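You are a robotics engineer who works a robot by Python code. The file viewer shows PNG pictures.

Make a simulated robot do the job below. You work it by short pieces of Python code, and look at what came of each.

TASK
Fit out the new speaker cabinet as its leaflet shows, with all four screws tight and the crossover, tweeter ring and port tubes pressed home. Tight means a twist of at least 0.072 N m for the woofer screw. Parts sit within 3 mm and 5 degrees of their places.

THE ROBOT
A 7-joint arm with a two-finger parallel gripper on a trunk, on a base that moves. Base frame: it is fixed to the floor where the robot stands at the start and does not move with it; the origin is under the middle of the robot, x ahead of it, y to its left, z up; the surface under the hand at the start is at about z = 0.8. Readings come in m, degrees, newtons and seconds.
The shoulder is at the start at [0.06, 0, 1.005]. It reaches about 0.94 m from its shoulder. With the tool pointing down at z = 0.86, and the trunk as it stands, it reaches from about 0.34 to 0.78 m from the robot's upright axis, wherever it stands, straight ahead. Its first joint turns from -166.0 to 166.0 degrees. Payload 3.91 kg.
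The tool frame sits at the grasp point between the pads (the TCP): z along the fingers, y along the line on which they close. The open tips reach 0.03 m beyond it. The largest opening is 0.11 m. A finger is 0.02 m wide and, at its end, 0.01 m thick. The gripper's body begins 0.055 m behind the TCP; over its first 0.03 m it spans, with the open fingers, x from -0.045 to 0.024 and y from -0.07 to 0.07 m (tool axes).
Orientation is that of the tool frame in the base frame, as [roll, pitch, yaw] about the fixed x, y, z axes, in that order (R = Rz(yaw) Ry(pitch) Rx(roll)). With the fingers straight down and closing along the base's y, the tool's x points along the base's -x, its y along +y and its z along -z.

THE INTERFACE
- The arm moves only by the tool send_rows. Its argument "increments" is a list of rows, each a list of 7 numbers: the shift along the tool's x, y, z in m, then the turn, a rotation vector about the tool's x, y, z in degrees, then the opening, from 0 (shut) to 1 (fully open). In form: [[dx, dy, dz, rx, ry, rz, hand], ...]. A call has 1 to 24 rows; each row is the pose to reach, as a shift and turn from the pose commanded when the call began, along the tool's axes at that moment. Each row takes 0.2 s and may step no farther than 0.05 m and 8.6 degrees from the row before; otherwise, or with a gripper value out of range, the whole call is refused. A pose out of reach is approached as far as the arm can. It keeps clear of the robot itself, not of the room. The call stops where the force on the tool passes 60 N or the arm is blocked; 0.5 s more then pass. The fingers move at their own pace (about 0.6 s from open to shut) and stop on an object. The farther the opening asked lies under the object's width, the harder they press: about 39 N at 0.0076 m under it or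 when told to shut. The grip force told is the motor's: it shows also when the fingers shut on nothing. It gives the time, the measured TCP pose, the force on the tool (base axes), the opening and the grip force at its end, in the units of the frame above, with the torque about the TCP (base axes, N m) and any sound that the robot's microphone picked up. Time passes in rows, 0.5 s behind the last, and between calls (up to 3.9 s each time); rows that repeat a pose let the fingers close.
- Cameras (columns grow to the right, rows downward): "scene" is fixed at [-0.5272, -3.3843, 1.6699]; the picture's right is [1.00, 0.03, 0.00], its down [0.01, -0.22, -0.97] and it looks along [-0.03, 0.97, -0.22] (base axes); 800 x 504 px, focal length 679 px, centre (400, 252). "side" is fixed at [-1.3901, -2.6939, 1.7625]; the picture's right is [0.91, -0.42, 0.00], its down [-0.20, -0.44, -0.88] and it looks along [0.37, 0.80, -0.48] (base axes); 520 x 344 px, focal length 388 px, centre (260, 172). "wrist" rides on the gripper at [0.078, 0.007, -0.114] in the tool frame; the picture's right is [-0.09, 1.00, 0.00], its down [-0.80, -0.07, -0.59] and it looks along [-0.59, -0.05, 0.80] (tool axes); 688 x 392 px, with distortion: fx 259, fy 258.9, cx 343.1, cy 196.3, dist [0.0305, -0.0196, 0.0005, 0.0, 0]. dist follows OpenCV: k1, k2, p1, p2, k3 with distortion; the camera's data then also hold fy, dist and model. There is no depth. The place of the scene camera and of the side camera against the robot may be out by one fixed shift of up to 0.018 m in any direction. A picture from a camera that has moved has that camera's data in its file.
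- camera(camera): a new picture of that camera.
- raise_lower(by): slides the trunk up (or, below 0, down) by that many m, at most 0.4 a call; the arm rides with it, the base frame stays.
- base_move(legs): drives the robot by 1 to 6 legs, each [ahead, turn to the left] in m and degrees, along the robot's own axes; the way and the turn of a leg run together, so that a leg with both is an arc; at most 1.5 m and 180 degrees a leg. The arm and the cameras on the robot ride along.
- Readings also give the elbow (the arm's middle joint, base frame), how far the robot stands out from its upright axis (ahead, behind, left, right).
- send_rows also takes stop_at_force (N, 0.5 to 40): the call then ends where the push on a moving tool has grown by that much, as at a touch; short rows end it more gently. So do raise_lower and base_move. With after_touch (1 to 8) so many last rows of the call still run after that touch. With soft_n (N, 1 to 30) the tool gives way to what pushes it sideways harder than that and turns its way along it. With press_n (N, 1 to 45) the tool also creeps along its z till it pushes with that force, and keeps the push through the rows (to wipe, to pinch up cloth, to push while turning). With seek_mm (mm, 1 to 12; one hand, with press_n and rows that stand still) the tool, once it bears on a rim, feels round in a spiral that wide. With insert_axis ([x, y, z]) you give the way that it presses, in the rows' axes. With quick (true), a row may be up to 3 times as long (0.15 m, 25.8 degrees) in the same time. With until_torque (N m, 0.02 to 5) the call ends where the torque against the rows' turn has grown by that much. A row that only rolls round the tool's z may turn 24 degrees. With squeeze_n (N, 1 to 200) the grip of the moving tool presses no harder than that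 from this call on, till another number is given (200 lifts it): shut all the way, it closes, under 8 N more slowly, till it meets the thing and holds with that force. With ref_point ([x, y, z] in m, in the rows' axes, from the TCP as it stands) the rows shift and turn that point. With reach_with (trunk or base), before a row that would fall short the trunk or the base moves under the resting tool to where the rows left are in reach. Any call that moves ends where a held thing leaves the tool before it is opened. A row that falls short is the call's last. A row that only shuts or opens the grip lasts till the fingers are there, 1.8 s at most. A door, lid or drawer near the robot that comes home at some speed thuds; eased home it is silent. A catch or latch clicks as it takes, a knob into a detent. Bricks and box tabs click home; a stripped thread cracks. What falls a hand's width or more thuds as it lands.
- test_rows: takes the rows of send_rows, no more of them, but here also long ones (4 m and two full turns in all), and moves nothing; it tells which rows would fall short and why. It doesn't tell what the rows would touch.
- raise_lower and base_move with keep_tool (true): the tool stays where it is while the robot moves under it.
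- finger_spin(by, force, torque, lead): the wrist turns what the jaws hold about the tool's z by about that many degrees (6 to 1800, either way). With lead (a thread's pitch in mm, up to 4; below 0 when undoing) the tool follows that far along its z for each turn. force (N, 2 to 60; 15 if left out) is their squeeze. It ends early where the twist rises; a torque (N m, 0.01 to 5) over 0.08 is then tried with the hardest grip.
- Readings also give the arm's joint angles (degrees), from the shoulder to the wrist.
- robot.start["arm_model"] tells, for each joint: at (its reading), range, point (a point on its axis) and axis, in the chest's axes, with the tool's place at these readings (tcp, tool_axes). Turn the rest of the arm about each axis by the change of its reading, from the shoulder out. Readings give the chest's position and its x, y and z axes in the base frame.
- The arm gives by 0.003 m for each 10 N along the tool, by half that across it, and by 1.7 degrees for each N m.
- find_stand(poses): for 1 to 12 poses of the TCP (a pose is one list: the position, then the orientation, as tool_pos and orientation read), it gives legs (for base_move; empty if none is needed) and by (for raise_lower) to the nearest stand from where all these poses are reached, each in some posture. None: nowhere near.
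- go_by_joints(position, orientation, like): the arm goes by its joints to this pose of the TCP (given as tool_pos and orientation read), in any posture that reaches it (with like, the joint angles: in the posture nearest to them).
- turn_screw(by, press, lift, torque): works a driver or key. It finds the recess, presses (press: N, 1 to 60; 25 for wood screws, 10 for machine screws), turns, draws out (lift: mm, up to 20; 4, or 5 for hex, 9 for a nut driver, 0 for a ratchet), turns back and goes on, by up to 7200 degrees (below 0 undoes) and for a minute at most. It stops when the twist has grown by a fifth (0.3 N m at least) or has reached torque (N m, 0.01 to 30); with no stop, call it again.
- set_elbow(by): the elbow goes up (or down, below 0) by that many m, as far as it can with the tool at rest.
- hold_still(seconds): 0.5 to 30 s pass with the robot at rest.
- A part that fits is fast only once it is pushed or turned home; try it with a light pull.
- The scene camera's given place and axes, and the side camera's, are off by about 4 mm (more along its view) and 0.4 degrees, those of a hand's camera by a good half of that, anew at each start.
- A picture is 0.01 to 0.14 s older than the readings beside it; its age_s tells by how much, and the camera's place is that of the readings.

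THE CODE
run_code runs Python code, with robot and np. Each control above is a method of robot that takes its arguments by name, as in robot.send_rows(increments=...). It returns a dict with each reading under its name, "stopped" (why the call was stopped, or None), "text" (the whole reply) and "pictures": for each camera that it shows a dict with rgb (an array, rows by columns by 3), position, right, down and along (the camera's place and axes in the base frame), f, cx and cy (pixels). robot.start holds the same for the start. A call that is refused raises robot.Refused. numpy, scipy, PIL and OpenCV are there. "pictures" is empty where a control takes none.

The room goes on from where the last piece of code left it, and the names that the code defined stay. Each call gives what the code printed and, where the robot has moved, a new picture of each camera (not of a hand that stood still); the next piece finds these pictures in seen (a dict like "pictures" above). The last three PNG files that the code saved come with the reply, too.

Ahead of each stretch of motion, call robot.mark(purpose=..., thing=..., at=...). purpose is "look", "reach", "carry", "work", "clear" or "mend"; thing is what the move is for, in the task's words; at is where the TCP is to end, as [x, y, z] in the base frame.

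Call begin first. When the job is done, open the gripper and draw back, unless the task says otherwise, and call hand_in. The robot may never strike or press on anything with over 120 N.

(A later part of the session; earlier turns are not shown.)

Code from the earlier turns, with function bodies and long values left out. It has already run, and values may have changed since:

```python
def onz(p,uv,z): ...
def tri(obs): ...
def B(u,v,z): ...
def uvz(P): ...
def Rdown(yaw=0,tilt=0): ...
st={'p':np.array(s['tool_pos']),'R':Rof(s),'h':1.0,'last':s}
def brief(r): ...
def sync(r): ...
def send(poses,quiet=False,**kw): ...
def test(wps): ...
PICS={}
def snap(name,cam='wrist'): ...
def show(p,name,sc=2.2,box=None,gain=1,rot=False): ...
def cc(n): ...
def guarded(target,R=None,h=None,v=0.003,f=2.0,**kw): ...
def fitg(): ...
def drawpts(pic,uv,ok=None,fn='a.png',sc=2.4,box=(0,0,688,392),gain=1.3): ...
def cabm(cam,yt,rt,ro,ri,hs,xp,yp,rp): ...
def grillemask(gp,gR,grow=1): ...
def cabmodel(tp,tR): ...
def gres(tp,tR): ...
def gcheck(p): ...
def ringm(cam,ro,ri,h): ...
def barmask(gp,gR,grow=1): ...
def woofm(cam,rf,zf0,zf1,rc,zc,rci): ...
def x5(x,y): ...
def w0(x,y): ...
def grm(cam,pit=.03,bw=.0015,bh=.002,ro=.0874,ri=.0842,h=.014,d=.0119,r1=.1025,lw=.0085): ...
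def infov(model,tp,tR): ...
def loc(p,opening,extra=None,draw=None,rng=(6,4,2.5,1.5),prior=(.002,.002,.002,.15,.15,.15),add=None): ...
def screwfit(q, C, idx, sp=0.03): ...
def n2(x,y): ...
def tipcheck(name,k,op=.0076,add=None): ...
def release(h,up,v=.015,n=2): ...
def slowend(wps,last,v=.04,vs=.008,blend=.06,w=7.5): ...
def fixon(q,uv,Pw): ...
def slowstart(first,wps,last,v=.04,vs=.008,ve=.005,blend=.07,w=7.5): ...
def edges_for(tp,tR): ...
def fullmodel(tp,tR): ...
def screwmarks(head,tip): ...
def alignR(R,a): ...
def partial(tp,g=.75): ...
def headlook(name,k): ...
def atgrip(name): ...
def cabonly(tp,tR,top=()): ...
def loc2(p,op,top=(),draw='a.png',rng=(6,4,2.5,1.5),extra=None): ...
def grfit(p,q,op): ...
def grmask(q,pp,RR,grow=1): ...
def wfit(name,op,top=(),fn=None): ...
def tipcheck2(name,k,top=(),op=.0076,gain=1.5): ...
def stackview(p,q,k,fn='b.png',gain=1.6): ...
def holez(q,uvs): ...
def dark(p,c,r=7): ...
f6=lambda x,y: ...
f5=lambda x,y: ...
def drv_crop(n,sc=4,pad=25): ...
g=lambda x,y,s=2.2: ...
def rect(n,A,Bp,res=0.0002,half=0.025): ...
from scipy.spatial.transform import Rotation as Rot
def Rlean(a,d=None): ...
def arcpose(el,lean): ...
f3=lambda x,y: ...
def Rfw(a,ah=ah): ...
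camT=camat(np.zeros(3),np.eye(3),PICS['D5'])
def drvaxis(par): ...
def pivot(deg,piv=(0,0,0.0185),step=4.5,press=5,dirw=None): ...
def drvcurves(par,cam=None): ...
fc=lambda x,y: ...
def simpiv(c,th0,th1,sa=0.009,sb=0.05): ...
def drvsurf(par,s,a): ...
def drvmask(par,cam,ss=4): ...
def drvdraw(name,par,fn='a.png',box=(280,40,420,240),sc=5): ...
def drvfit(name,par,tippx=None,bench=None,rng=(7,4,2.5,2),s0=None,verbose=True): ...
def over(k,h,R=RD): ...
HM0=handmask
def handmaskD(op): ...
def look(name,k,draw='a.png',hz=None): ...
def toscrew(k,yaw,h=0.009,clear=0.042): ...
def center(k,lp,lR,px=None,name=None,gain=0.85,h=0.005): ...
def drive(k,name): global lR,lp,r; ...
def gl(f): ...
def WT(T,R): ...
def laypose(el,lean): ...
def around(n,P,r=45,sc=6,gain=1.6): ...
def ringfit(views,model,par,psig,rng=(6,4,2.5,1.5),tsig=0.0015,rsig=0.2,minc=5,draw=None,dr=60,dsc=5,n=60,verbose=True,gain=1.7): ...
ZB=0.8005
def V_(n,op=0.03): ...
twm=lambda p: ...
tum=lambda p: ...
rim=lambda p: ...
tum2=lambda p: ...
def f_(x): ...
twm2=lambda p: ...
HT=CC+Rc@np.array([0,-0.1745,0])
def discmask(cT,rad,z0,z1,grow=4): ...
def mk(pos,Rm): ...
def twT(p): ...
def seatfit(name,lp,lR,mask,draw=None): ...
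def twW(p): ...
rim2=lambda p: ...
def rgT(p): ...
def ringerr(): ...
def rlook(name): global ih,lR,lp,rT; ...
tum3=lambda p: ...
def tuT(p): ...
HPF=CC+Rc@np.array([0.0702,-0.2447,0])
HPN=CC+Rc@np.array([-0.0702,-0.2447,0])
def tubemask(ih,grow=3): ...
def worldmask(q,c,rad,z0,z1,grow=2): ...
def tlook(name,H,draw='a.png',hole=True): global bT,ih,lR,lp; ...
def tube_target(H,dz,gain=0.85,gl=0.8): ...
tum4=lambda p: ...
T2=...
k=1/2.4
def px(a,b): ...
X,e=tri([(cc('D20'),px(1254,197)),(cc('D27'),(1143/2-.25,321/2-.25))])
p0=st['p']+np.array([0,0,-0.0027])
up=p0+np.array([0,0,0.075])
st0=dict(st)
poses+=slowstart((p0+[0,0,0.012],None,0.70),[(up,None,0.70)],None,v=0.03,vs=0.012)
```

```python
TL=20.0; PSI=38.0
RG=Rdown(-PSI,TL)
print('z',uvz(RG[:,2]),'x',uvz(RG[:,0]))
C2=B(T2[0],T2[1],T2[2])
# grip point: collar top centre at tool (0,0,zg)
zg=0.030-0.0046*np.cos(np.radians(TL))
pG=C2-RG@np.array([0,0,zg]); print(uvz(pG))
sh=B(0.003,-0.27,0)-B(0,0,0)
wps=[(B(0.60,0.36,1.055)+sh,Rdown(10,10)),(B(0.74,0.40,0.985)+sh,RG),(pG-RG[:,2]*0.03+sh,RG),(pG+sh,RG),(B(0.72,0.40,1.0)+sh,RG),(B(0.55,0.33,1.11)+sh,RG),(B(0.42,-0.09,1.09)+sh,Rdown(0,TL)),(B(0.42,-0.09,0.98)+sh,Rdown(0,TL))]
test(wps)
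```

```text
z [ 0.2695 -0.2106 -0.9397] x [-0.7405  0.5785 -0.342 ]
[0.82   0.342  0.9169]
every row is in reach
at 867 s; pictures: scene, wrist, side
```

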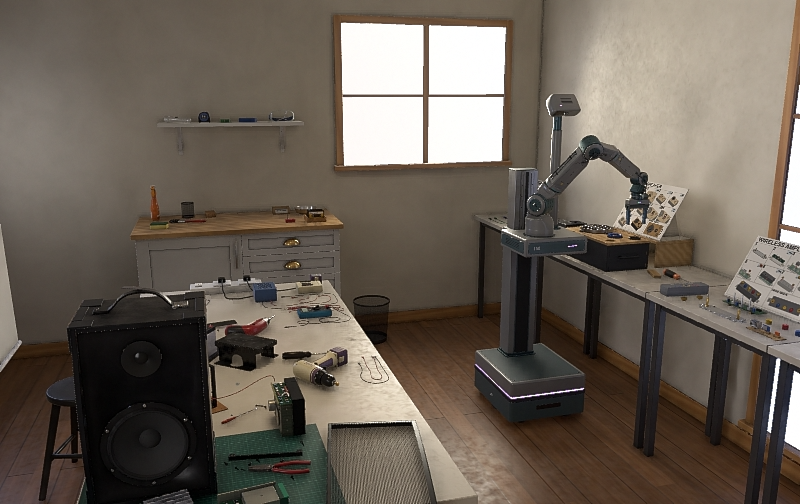

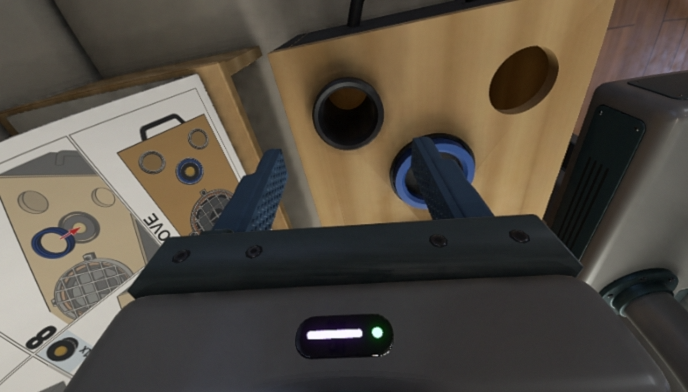

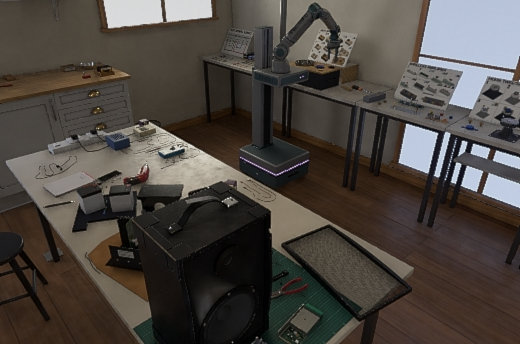

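```python
robot.mark(purpose='reach',thing='port tube',at=[float(x) for x in B(0.561,0.177,1.056)])
r=robot.base_move(legs=[[-0.27,0]]); brief(r); sync(r)
print(uvz(r['chest position']),r['robot x, y, heading'],uvz(r['elbow']))
snap('E24')
```

```text
t 868.9 uvz [0.5611 0.1825 1.0569] ori [-179.9, -0.4, -77.4] F(uvz) [ 0.4 -0.5 -0.1] T(uvz) [-0.02  0.03 -0.01] open 0.0771 ff 0.0 q [-34.6, 35.9, 52.3, 104.1, -34.1, 57.0, -73.2] | stop: None
   > stops so far: 1
[0.0888 0.3801 1.1315] [-0.0303, 0.3878, -72.3] [0.2515 0.1412 1.4242]
at 869 s; pictures: scene, wrist, side
```

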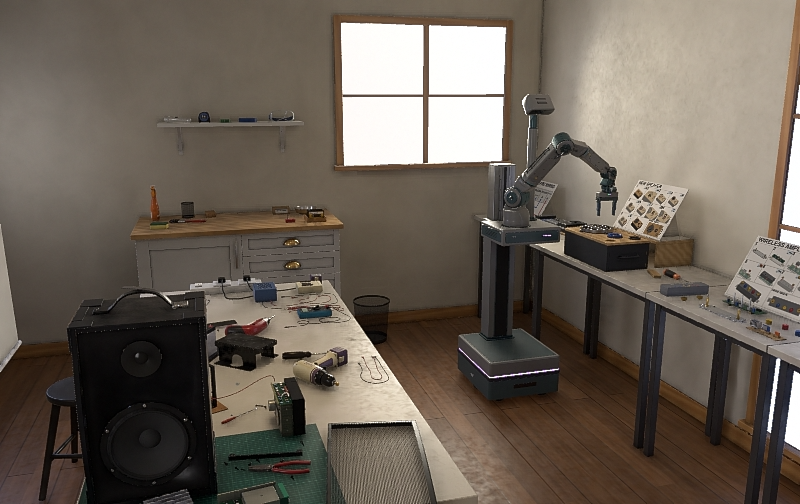

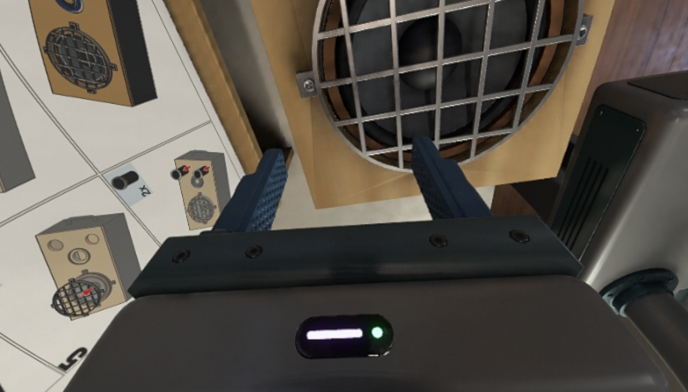

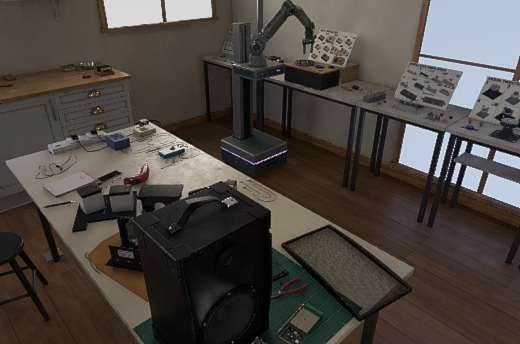

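```python
st['h']=0.70
pre=pG-RG[:,2]*0.048+ (B(0,0.004,0)-B(0,0,0))
poses=slowend([(B(0.62,0.37,1.05),Rdown(15,7),0.70),(pre-RG[:,2]*0.025+(B(-0.02,0.015,0)-B(0,0,0)),RG,0.70)],(pre,RG,0.70),v=0.04,vs=0.013,blend=0.07,w=8)
# clearance of the hand from the leaflet (box v<0.278, u>front sheet) and the wall
def handpts():
    P=[]
    for z in(-0.055,-0.085,-0.14):
        P+=[(x,y,z) for x in(-0.045,0.024) for y in(-0.0555,0.0555)]
    P+=[(x,y,z) for x in(-0.01,0.01) for y in(-0.058,0.058) for z in(0.03,-0.055)]
    P+=[(0.05*np.cos(a),0.05*np.sin(a),z) for a in np.linspace(0,6.28,12) for z in(-0.15,-0.255)]
    P+=[(x,y,z) for x in(0.05,0.11) for y in(-0.04,0.05) for z in(-0.09,-0.14)]
    return np.array(P)
def clear(poses,extra=None):
    HP=handpts() if extra is None else np.vstack([handpts(),extra]); out=[]
    for p,R,*_ in poses:
        W=np.array([uvz(p+R@x) for x in HP])
        front=np.where(W[:,2]<0.94,0.65,0.674+(W[:,2]-0.94)*0.58)
        dl=np.maximum(W[:,1]-np.where(W[:,2]<0.94,0.281,0.276),(front-W[:,0])*0.86)
        dc=np.max([W[:,1]-0.276,-0.152-W[:,1],W[:,0]-0.612,0.368-W[:,0],W[:,2]-0.973],0)
        out.append((dl.min(),(0.88-W[:,0]).min(),dc.min()))
    return np.array(out)
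c=clear(poses); print(len(poses),c.min(0),clear([(pG,RG)]))
test([poses[len(poses)//3],poses[2*len(poses)//3],poses[-1],(pG,RG)])
```

```text
21 [0.0173 0.0203 0.037 ] [[0.0032 0.0073 0.1086]]
every row is in reach
at 869 s; pictures: scene, wrist, side
```

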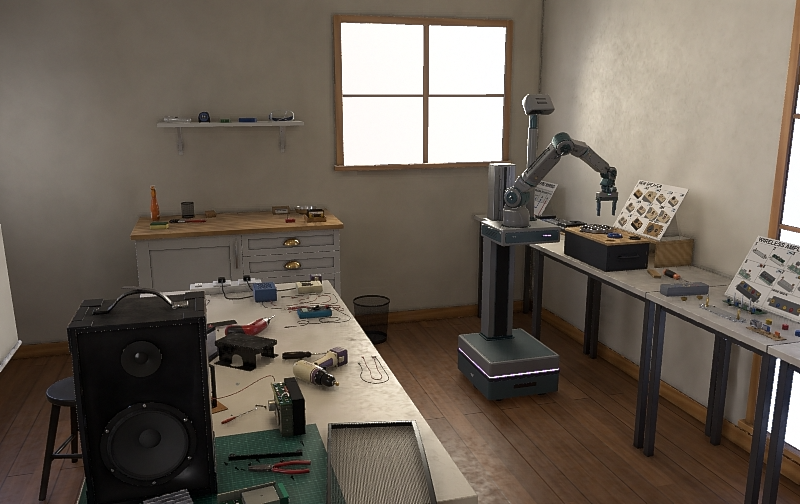

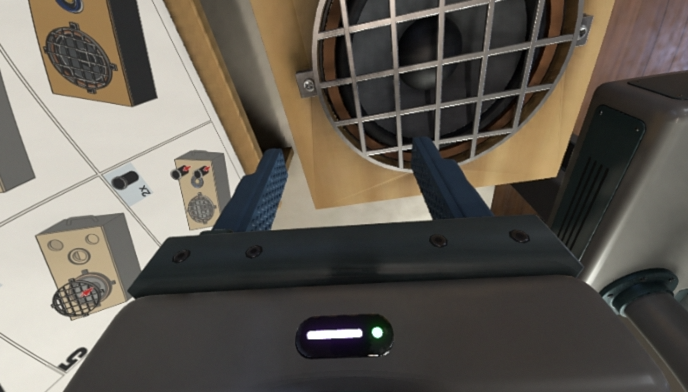

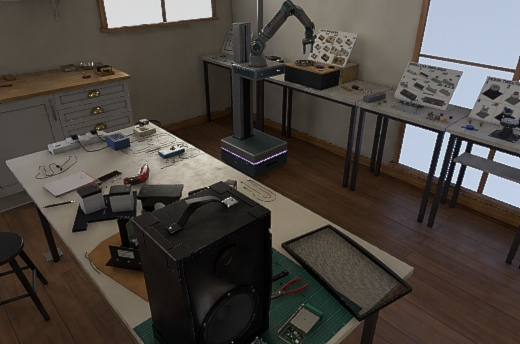

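```python
robot.mark(purpose='reach',thing='port tube',at=[float(x) for x in pG])
r=send(poses)
print('elbow',uvz(r['elbow']))
snap('E25')
T2b=ringfit([V_('E25',0.077)],tum3,T2,[.005,.005,.002],rng=(10,7,4,2.5,1.5),tsig=1e-5,rsig=0.1,minc=3,draw='a.png',dr=100,dsc=5)
show(PICS['E25'],'b.png',sc=2.2,gain=1.4)
```

```text
t 873.6 uvz [0.807  0.3545 0.9623] ori [-179.9, 19.9, 159.1] F(uvz) [-0.5  1.1 -0.2] T(uvz) [ 0.01  0.02 -0.01] open 0.0771 ff 0.1 q [-92.0, 59.2, 8.1, 60.8, -28.0, 49.0, 60.8] | stop: None
   > joints allow a turn about the tool's z of: [130.0, -250.0]
   > stops so far: 1
elbow [0.4322 0.3424 1.2958]
par [0.8275 0.3352 0.8922] sd [0.0004 0.0004 0.0002] n 95
at 874 s; pictures: scene, wrist, side, a.png, b.png
```

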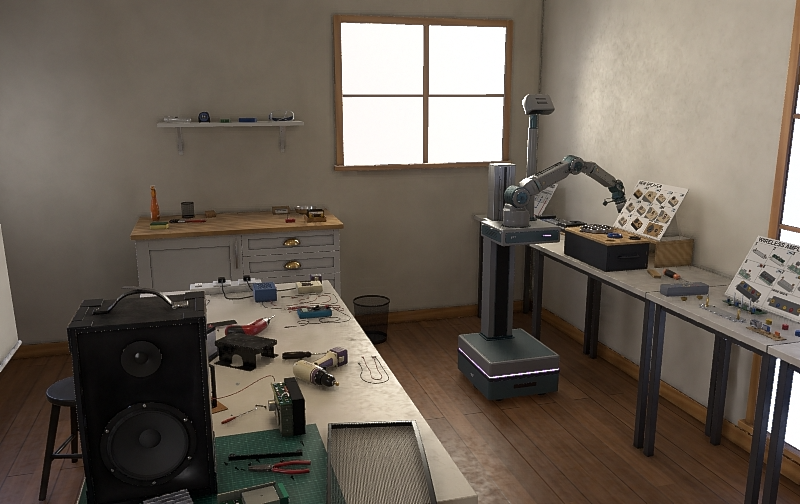

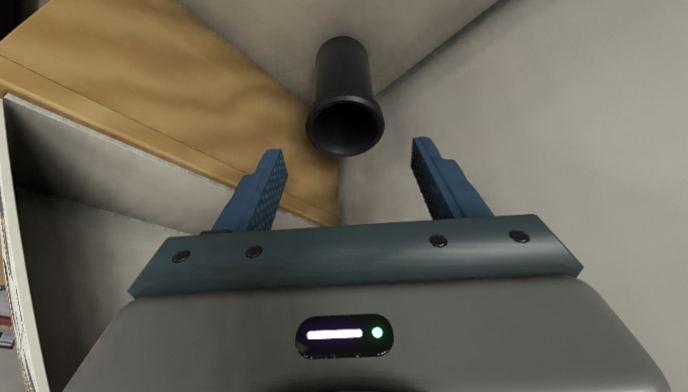

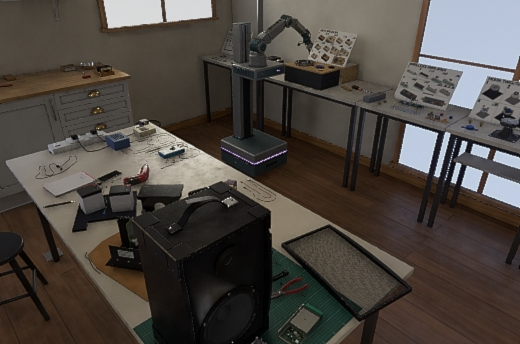

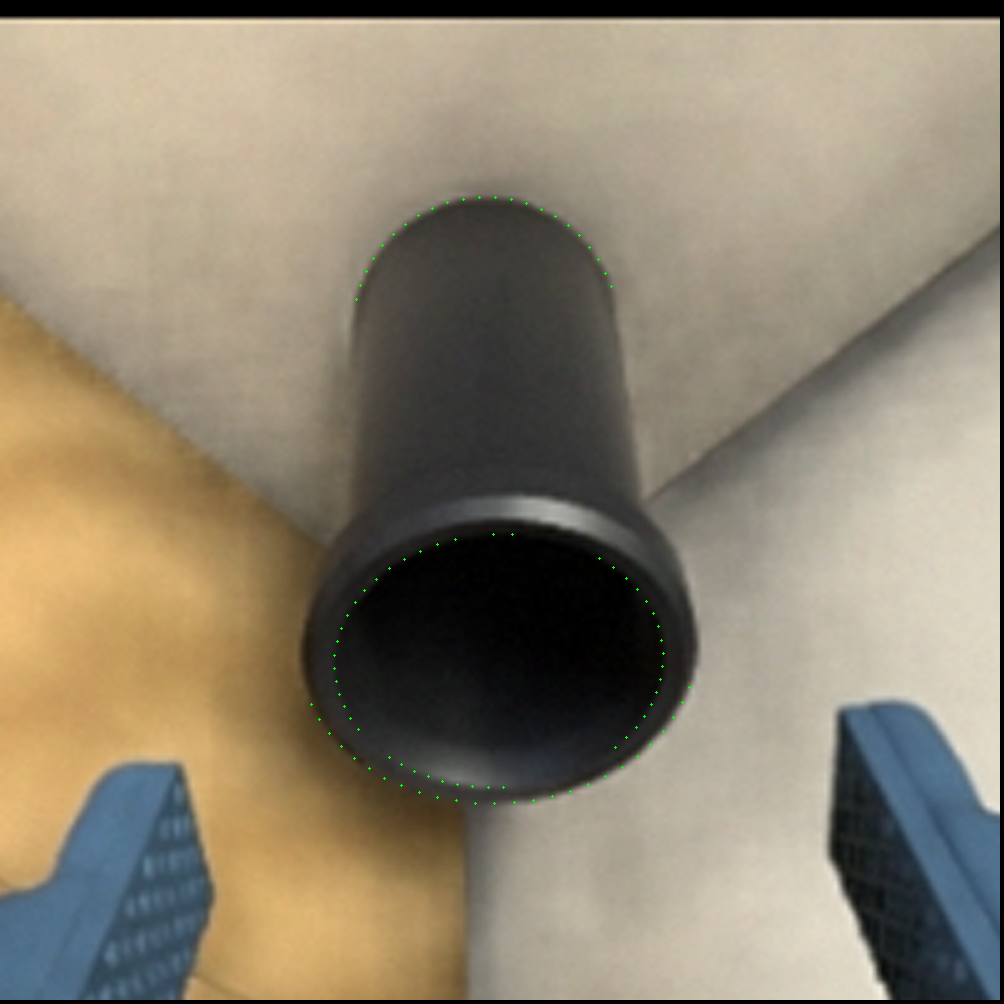

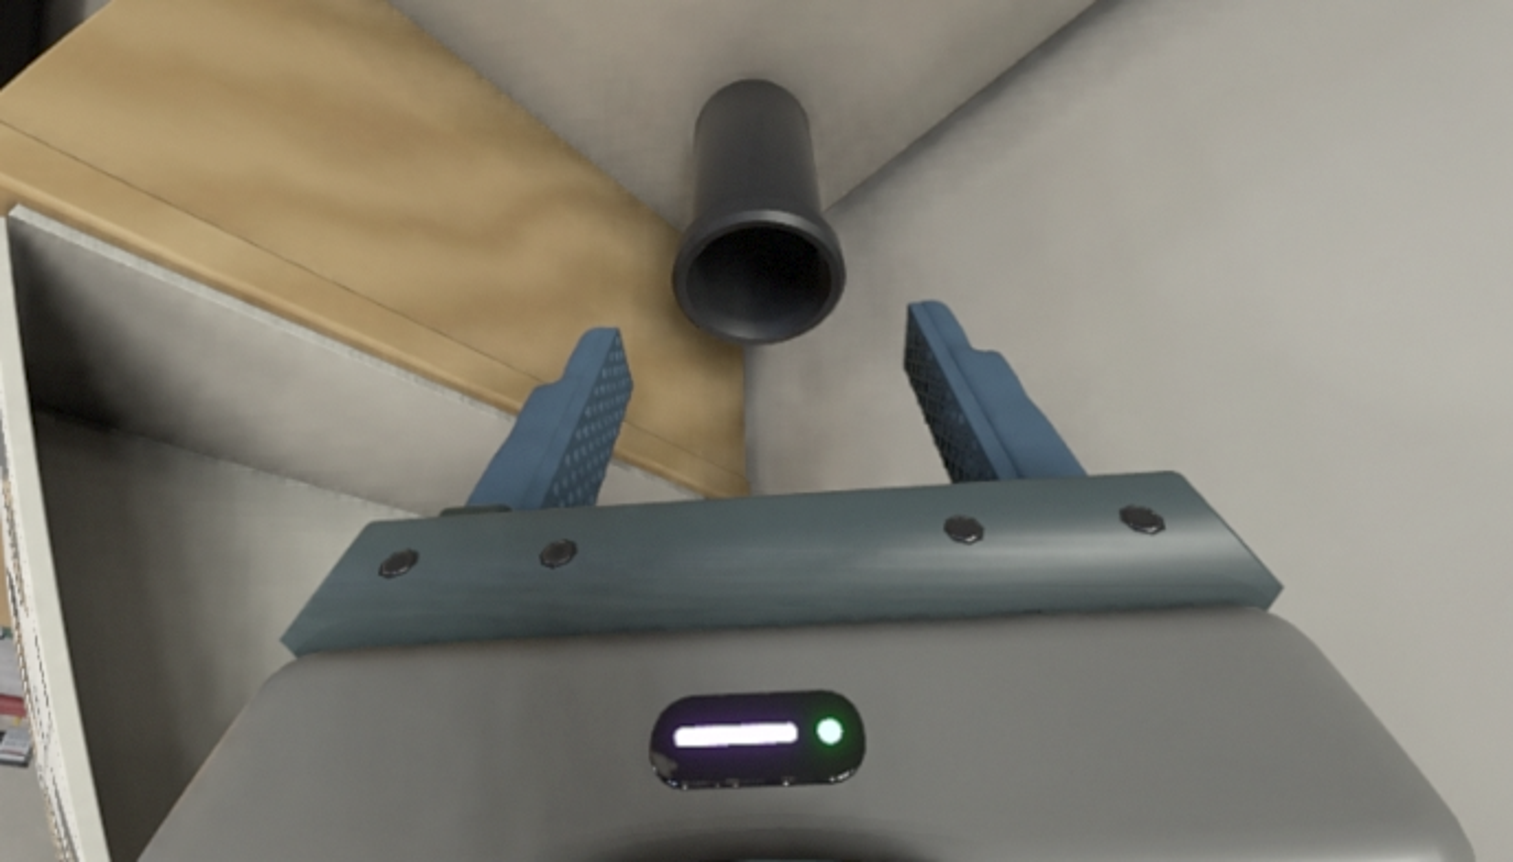

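```python
q=cc('E25'); C2=B(*T2b); cT=q['tR'].T@(C2-q['tp']); print('collar top centre in tool',cT, 'up in tool',q['tR'].T@np.array([0,0,1.]))
want=np.array([0.002,0,0.0253])
tg=st['p']+q['tR']@(cT-want)
print(uvz(tg),clear([(tg,RG)]))
r=guarded(tg,h=0.64,v=0.005,f=3.0)
snap('E26')
q=cc('E26')
T2c=ringfit([V_('E26',0.0704)],tum3,T2b,[.004,.004,.002],rng=(7,4,2.5,1.5),tsig=1e-5,rsig=0.1,minc=3,draw='a.png',dr=100,dsc=5)
cT=q['tR'].T@(B(*T2c)-q['tp']); print('collar top centre in tool',cT)
```

```text
collar top centre in tool [-0.0012 -0.0014  0.0754] up in tool [-0.3416 -0.0021 -0.9398]
[0.822  0.3425 0.916 ] [[0.0037 0.0053 0.1106]]
t 876.6 uvz [0.8204 0.3404 0.9138] ori [-179.8, 19.9, 159.1] F(uvz) [ 0.6  0.5 -0.3] T(uvz) [ 0.01 -0.    0.01] open 0.0699 ff 0.1 q [-91.2, 65.6, 7.6, 55.6, -28.2, 47.4, 59.7] | stop: None
   > joints allow a turn about the tool's z of: [140.0, -240.0]
   > stops so far: 1
par [0.8269 0.3352 0.8925] sd [0.0003 0.0003 0.0001] n 93
collar top centre in tool [0.001  0.0009 0.0237]
at 877 s; pictures: scene, wrist, side, a.png
```

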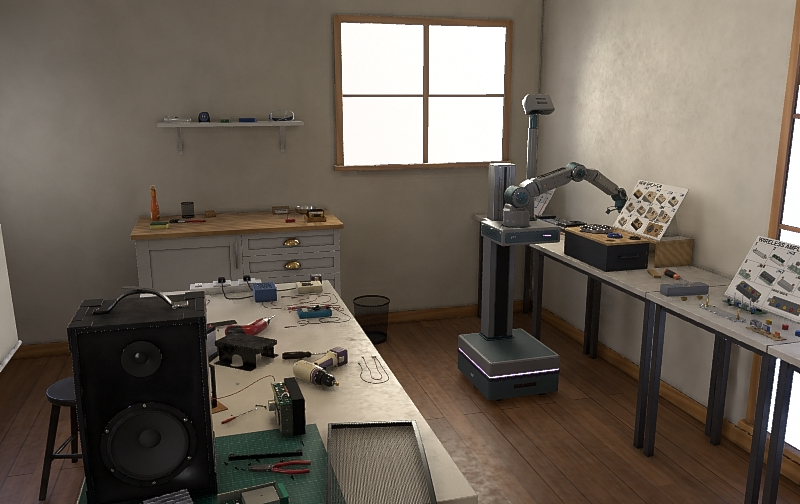

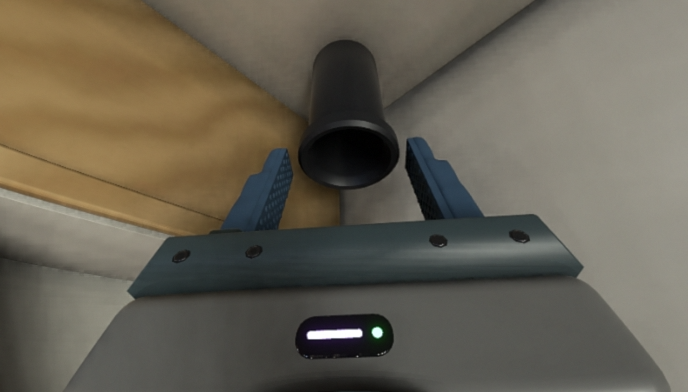

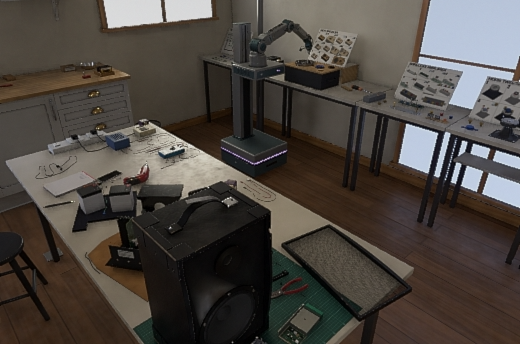

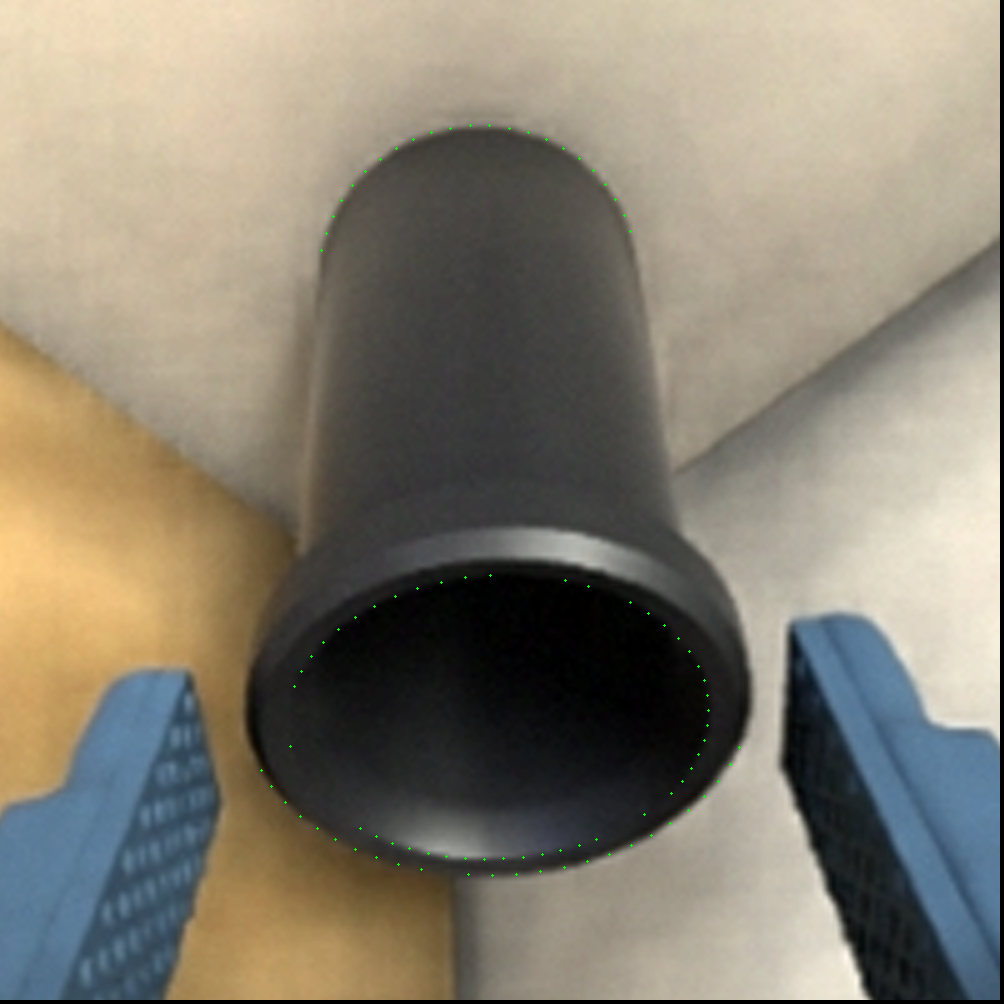

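```python
tg=st['p']+q['tR']@(cT-want)*1.1
print(uvz(tg-st['p'])*1000)
r=send([(tg,RG,0.61),(tg,RG,0.585)])
snap('E27')
q=cc('E27')
T2d=ringfit([V_('E27',0.064)],tum3,T2c,[.004,.004,.002],rng=(5,4,2.5,1.5),tsig=1e-5,rsig=0.1,minc=3,draw='a.png',dr=100,dsc=5)
cT=q['tR'].T@(B(*T2d)-q['tp']); print('collar top centre in tool',cT,'low corner depth',(0.03-cT[2])*0.94+(0.01-cT[0])*0.342)
```

```text
[0.9973 0.531  1.976 ]
t 877.3 uvz [0.8224 0.3426 0.9167] ori [-179.8, 19.9, 159.1] F(uvz) [-1.   0.2  0. ] T(uvz) [ 0.02 -0.01  0.02] open 0.0639 ff 0.0 q [-91.3, 65.8, 7.7, 54.8, -28.1, 48.0, 59.5] | stop: None
   > joints allow a turn about the tool's z of: [140.0, -240.0]
   > stops so far: 1
par [0.8255 0.3355 0.8923] sd [0.0003 0.0003 0.0001] n 88
collar top centre in tool [ 0.0022 -0.0012  0.0254] low corner depth 0.006944943779141447
at 877 s; pictures: scene, wrist, side, a.png
```

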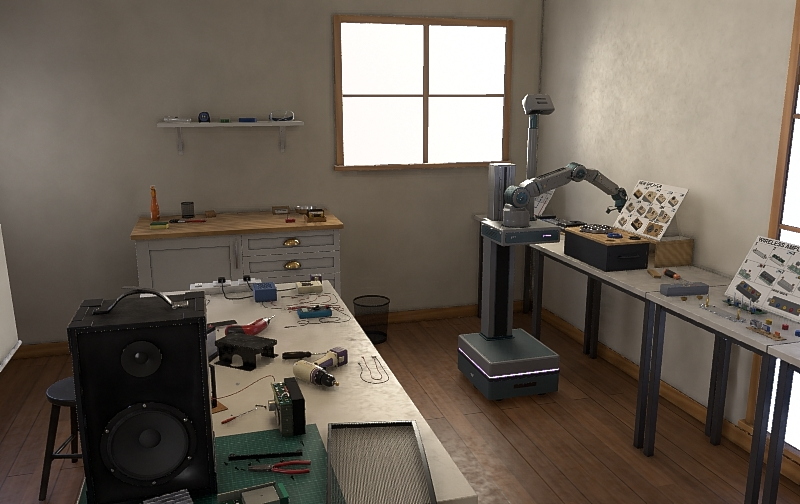

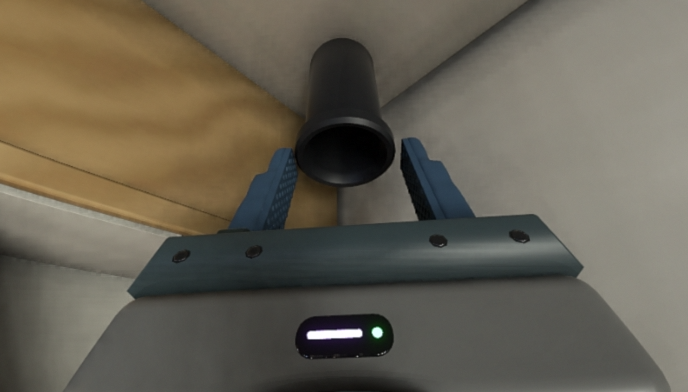

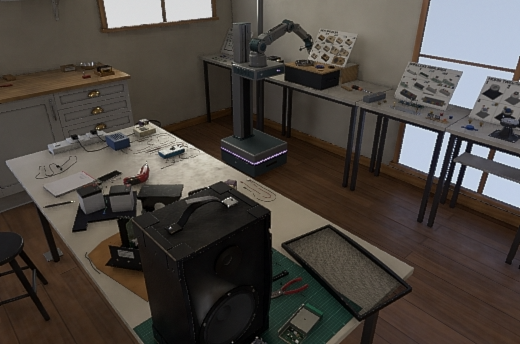

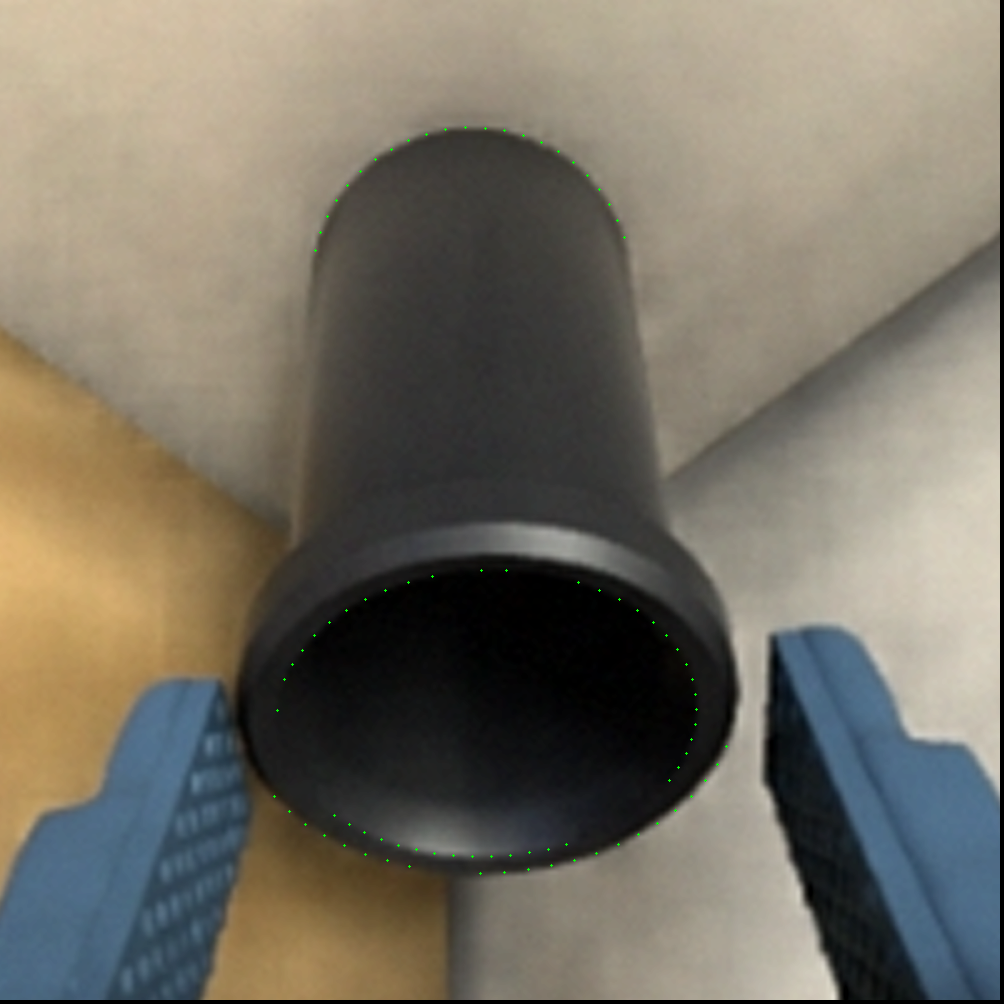

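```python
pg=st['p']+RG@np.array([0,-0.0005,0])
r=send([(pg,RG,0.55),(pg,RG,0.50),(pg,RG,0.0)])
snap('E28')
ih=ringfit([('E28',camT,HM0(0.058))],tuT,[0.0022,0,0.0254,20,0],[.002,.001,.001,1.5,1.5],rng=(5,3,2,1.5),tsig=1e-6,rsig=1e-4,minc=3,n=90,draw='a.png',dr=100,dsc=5)
```

```text
t 878.5 uvz [0.8216 0.342  0.9176] ori [-179.8, 19.9, 159.1] F(uvz) [-0.3 -0.5  0.8] T(uvz) [-0.03 -0.01  0.01] open 0.0588 ff 38.4 q [-91.3, 65.7, 7.7, 54.9, -28.0, 48.0, 59.5] | stop: None
   > mean force: [0.21, 0.09, 0.08]
   > joints allow a turn about the tool's z of: [140.0, -240.0]
   > stops so far: 1
par [ 0.0032 -0.0005  0.0229 18.1397 -0.4675] sd [0.0001 0.0001 0.0002 0.0778 0.0959] n 124
at 879 s; pictures: scene, wrist, side, a.png
```

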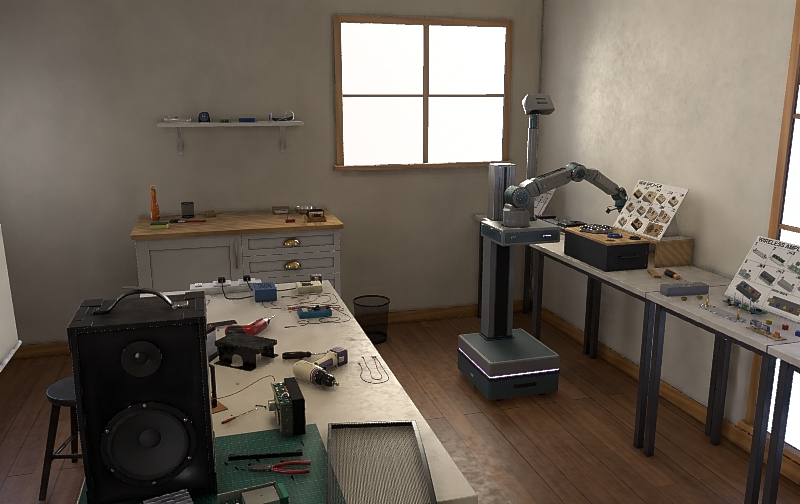

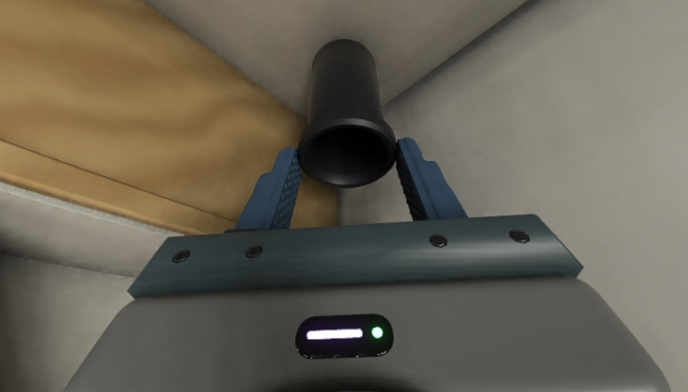

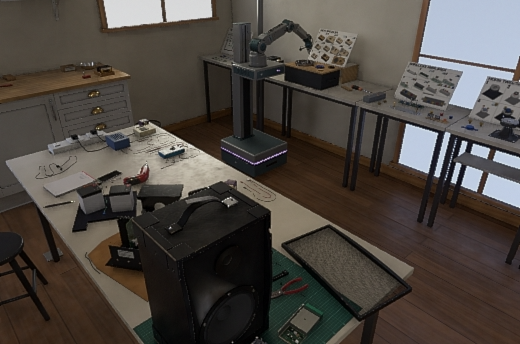

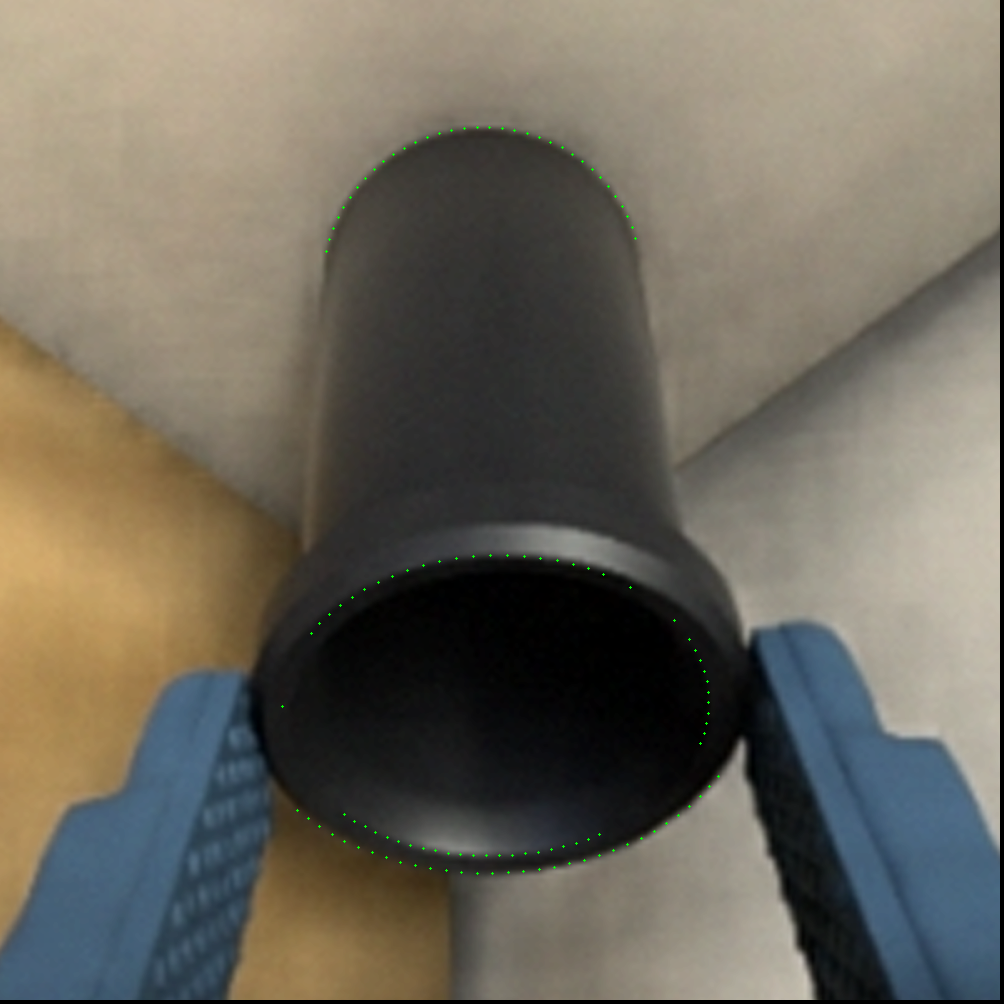

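```python
ih=ringfit([('E28',camT,HM0(0.058))],tuT,[0.0018,0,0.0252,20,0],[.001,.001,.0005,0.6,0.6],rng=(2,1.5,1.2),tsig=1e-6,rsig=1e-4,minc=2,n=90,draw='a.png',dr=100,dsc=5)
Rm=Rot.from_rotvec(np.radians([ih[4],ih[3],0])).as_matrix(); bT=np.array(ih[:3])+Rm[:,2]*0.0918
D=lambda u,v,z:B(u,v,z)-B(0,0,0)
pH=HPN+np.array([0,0,0.016])-RG@bT
print(uvz(pH))
poses=slowstart((pg+D(-0.003,0.003,0.016),RG,0.0),[(B(0.755,0.385,1.02),RG,0.0),(B(0.56,0.36,1.135),RG,0.0),(pH+D(0.0,0.05,0.045),RG,0.0)],(pH,RG,0.0),v=0.036,vs=0.008,ve=0.016,blend=0.09)
a=np.linspace(0,6.28,12); tb=np.vstack([bT+np.stack([0.025*np.cos(a),0.025*np.sin(a),0*a],1)@Rm.T])
c=clear(poses,tb); print(len(poses)); print(np.c_[np.array([uvz(p[0]) for p in poses]),c].round(3))
test([poses[i] for i in(2,8,14,20,26,len(poses)-1)]+[(pH-[0,0,0.1],RG)])
```

```text
par [ 0.0012 -0.      0.025  19.5667 -0.1097] sd [0.0001 0.0001 0.0002 0.0701 0.0787] n 135
[ 0.4162 -0.0924  1.0819]
31
[[ 0.822  0.344  0.923  0.005  0.006  0.11 ]
 [ 0.821  0.345  0.929  0.006  0.007  0.109]
 [ 0.82   0.346  0.934  0.007  0.008  0.108]
 [ 0.81   0.352  0.947  0.013  0.018  0.103]
 [ 0.79   0.364  0.973  0.029  0.037  0.103]
 [ 0.772  0.372  0.995  0.038  0.055  0.093]
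 [ 0.75   0.377  1.016  0.043  0.077  0.086]
 [ 0.723  0.378  1.037  0.045  0.105  0.076]
 [ 0.69   0.377  1.058  0.05   0.137  0.054]
 [ 0.658  0.373  1.077  0.067  0.169  0.067]
 [ 0.629  0.369  1.094  0.063  0.199  0.063]
 [ 0.601  0.36   1.109  0.07   0.226  0.054]
 [ 0.578  0.346  1.121  0.089  0.25   0.04 ]
 [ 0.558  0.327  1.128  0.11   0.27   0.04 ]
 [ 0.541  0.301  1.133  0.126  0.286  0.044]
 [ 0.528  0.271  1.133  0.138  0.299  0.044]
 [ 0.516  0.238  1.133  0.147  0.311  0.044]
 [ 0.505  0.205  1.132  0.157  0.323  0.043]
 [ 0.493  0.172  1.131  0.167  0.335  0.042]
 [ 0.481  0.139  1.131  0.177  0.346  0.042]
 [ 0.469  0.106  1.13   0.187  0.358  0.041]
 [ 0.457  0.073  1.129  0.196  0.37   0.04 ]
 [ 0.446  0.04   1.129  0.206  0.382  0.04 ]
 [ 0.434  0.007  1.128  0.216  0.393  0.039]
 [ 0.422 -0.026  1.127  0.226  0.405  0.038]
 [ 0.416 -0.042  1.127  0.231  0.411  0.038]
 [ 0.416 -0.052  1.118  0.226  0.411  0.029]
 [ 0.416 -0.062  1.109  0.222  0.411  0.02 ]
 [ 0.416 -0.072  1.1    0.217  0.411  0.011]
 [ 0.416 -0.082  1.091  0.213  0.411  0.002]
 [ 0.416 -0.092  1.082  0.208  0.411 -0.007]]
every row is in reach
at 879 s; pictures: scene, wrist, side, a.png
```

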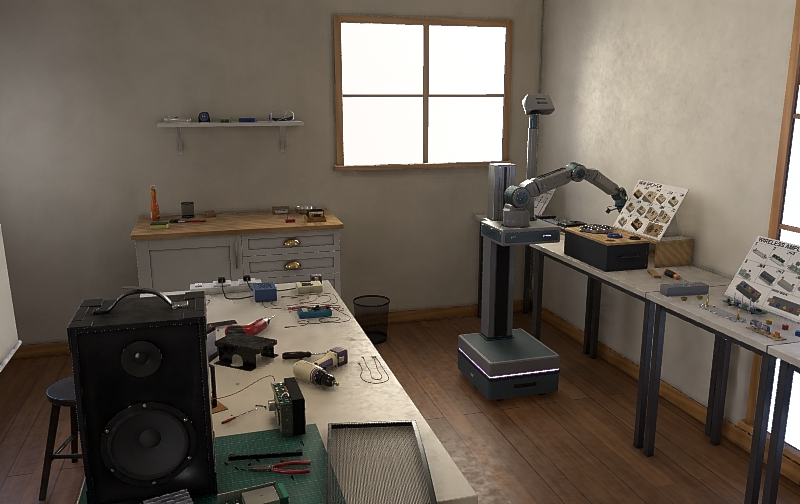

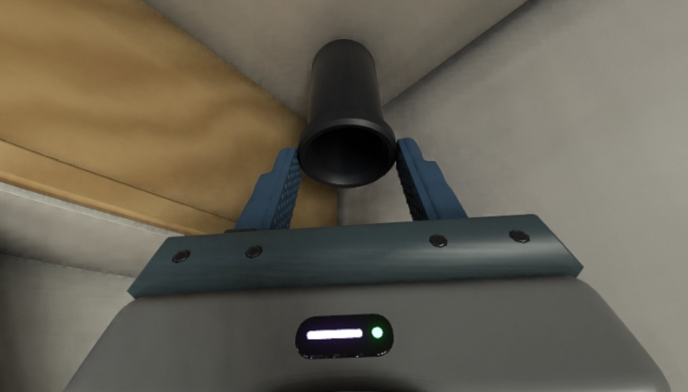

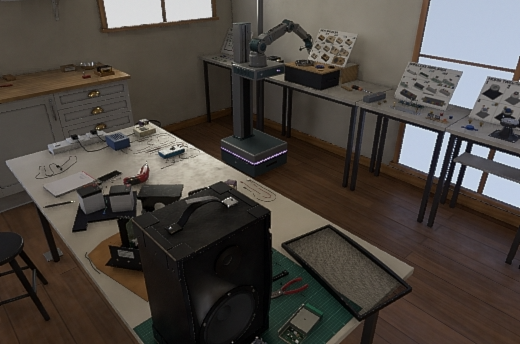

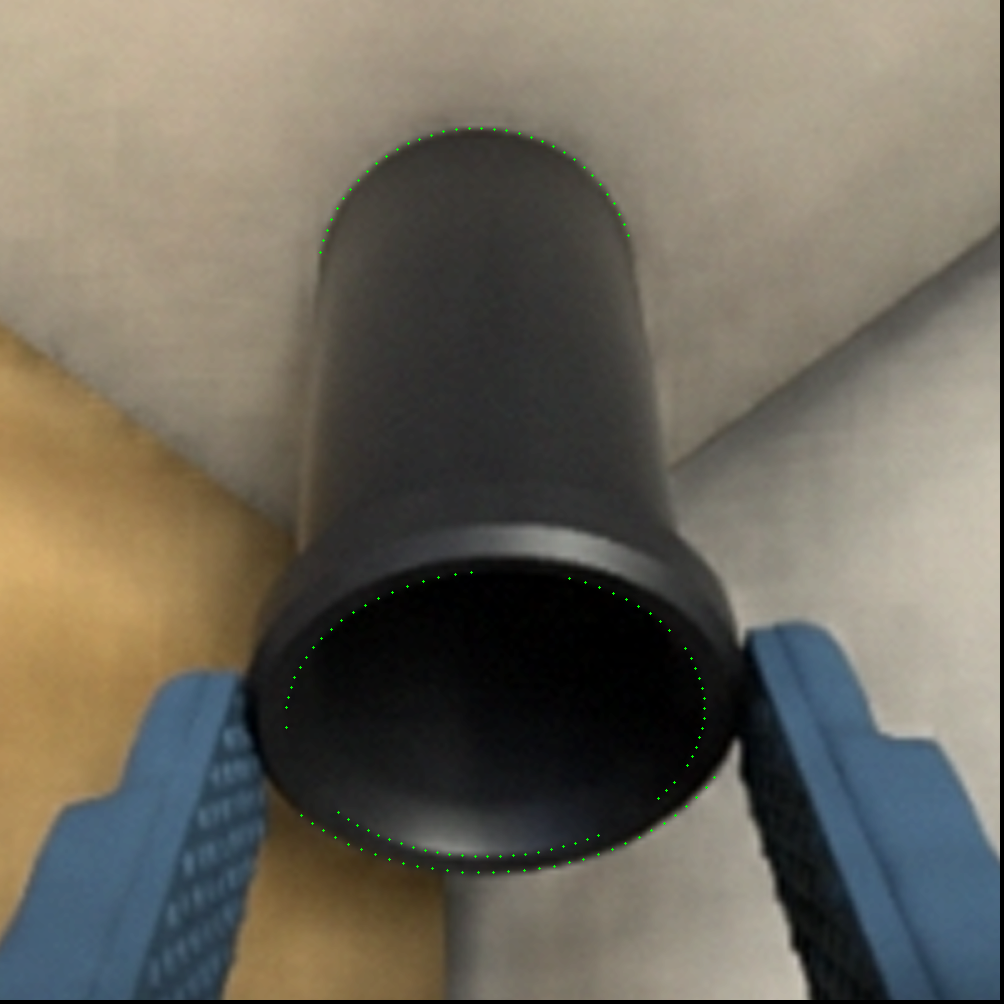

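```python
poses=slowstart((pg+D(-0.003,0.003,0.016),RG,0.0),[(B(0.755,0.385,1.02),RG,0.0),(B(0.56,0.36,1.13),RG,0.0),(pH+D(0.0,0.03,0.03),RG,0.0)],(pH,RG,0.0),v=0.044,vs=0.009,ve=0.022,blend=0.09)
print(len(poses),clear(poses[2:-3],tb).min(0))
robot.mark(purpose='carry',thing='port tube',at=[float(x) for x in pH])
if len(poses)>24:
    r=send(poses[:2]); 
    if not r['stopped']: r=send(poses[2:])
else: r=send(poses)
snap('E29'); q=cc('E29')
ex=np.maximum(tubemask(ih,2),worldmask(q,HT,0.0365,0.004,0.0135,1)); ex=np.maximum(ex,worldmask(q,HPF,0.031,0,0.009,3))
lp,lR=loc(PICS['E29'],0.058,extra=ex,draw='b.png',rng=(9,6,4,2.5,1.5),prior=(.004,.004,.002,.15,.15,.3))
ih2=ringfit([('E29',camT,HM0(0.058))],tuT,ih,[.001,.001,.0005,0.6,0.6],rng=(2,1.5,1.2),tsig=1e-6,rsig=1e-4,minc=2,n=90,draw='a.png',dr=100,dsc=5)
```

```text
23 [0.0143 0.02   0.0239]
t 883.6 uvz [ 0.4155 -0.0933  1.0826] ori [-179.9, 19.9, 159.2] F(uvz) [-0.7  0.8  0.5] T(uvz) [ 0.    0.01 -0.01] open 0.0588 ff 38.6 q [-36.5, 20.6, -1.1, 110.1, 11.1, 30.4, -24.2] | stop: None
   > joints allow a turn about the tool's z of: [240.0, -210.0]
   > stops so far: 1
reloc: tool [ 0.4156 -0.0979  1.0822] minus cmd (mm) [-0.6 -5.5  0.3] rot vs cmd (uvz) [0.54 0.17 0.39] rms 0.17 66
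par [ 0.0011 -0.0001  0.0251 19.7411 -0.1136] sd [0.0001 0.0001 0.0002 0.0674 0.0844] n 144
at 884 s; pictures: scene, wrist, side, b.png, a.png
```

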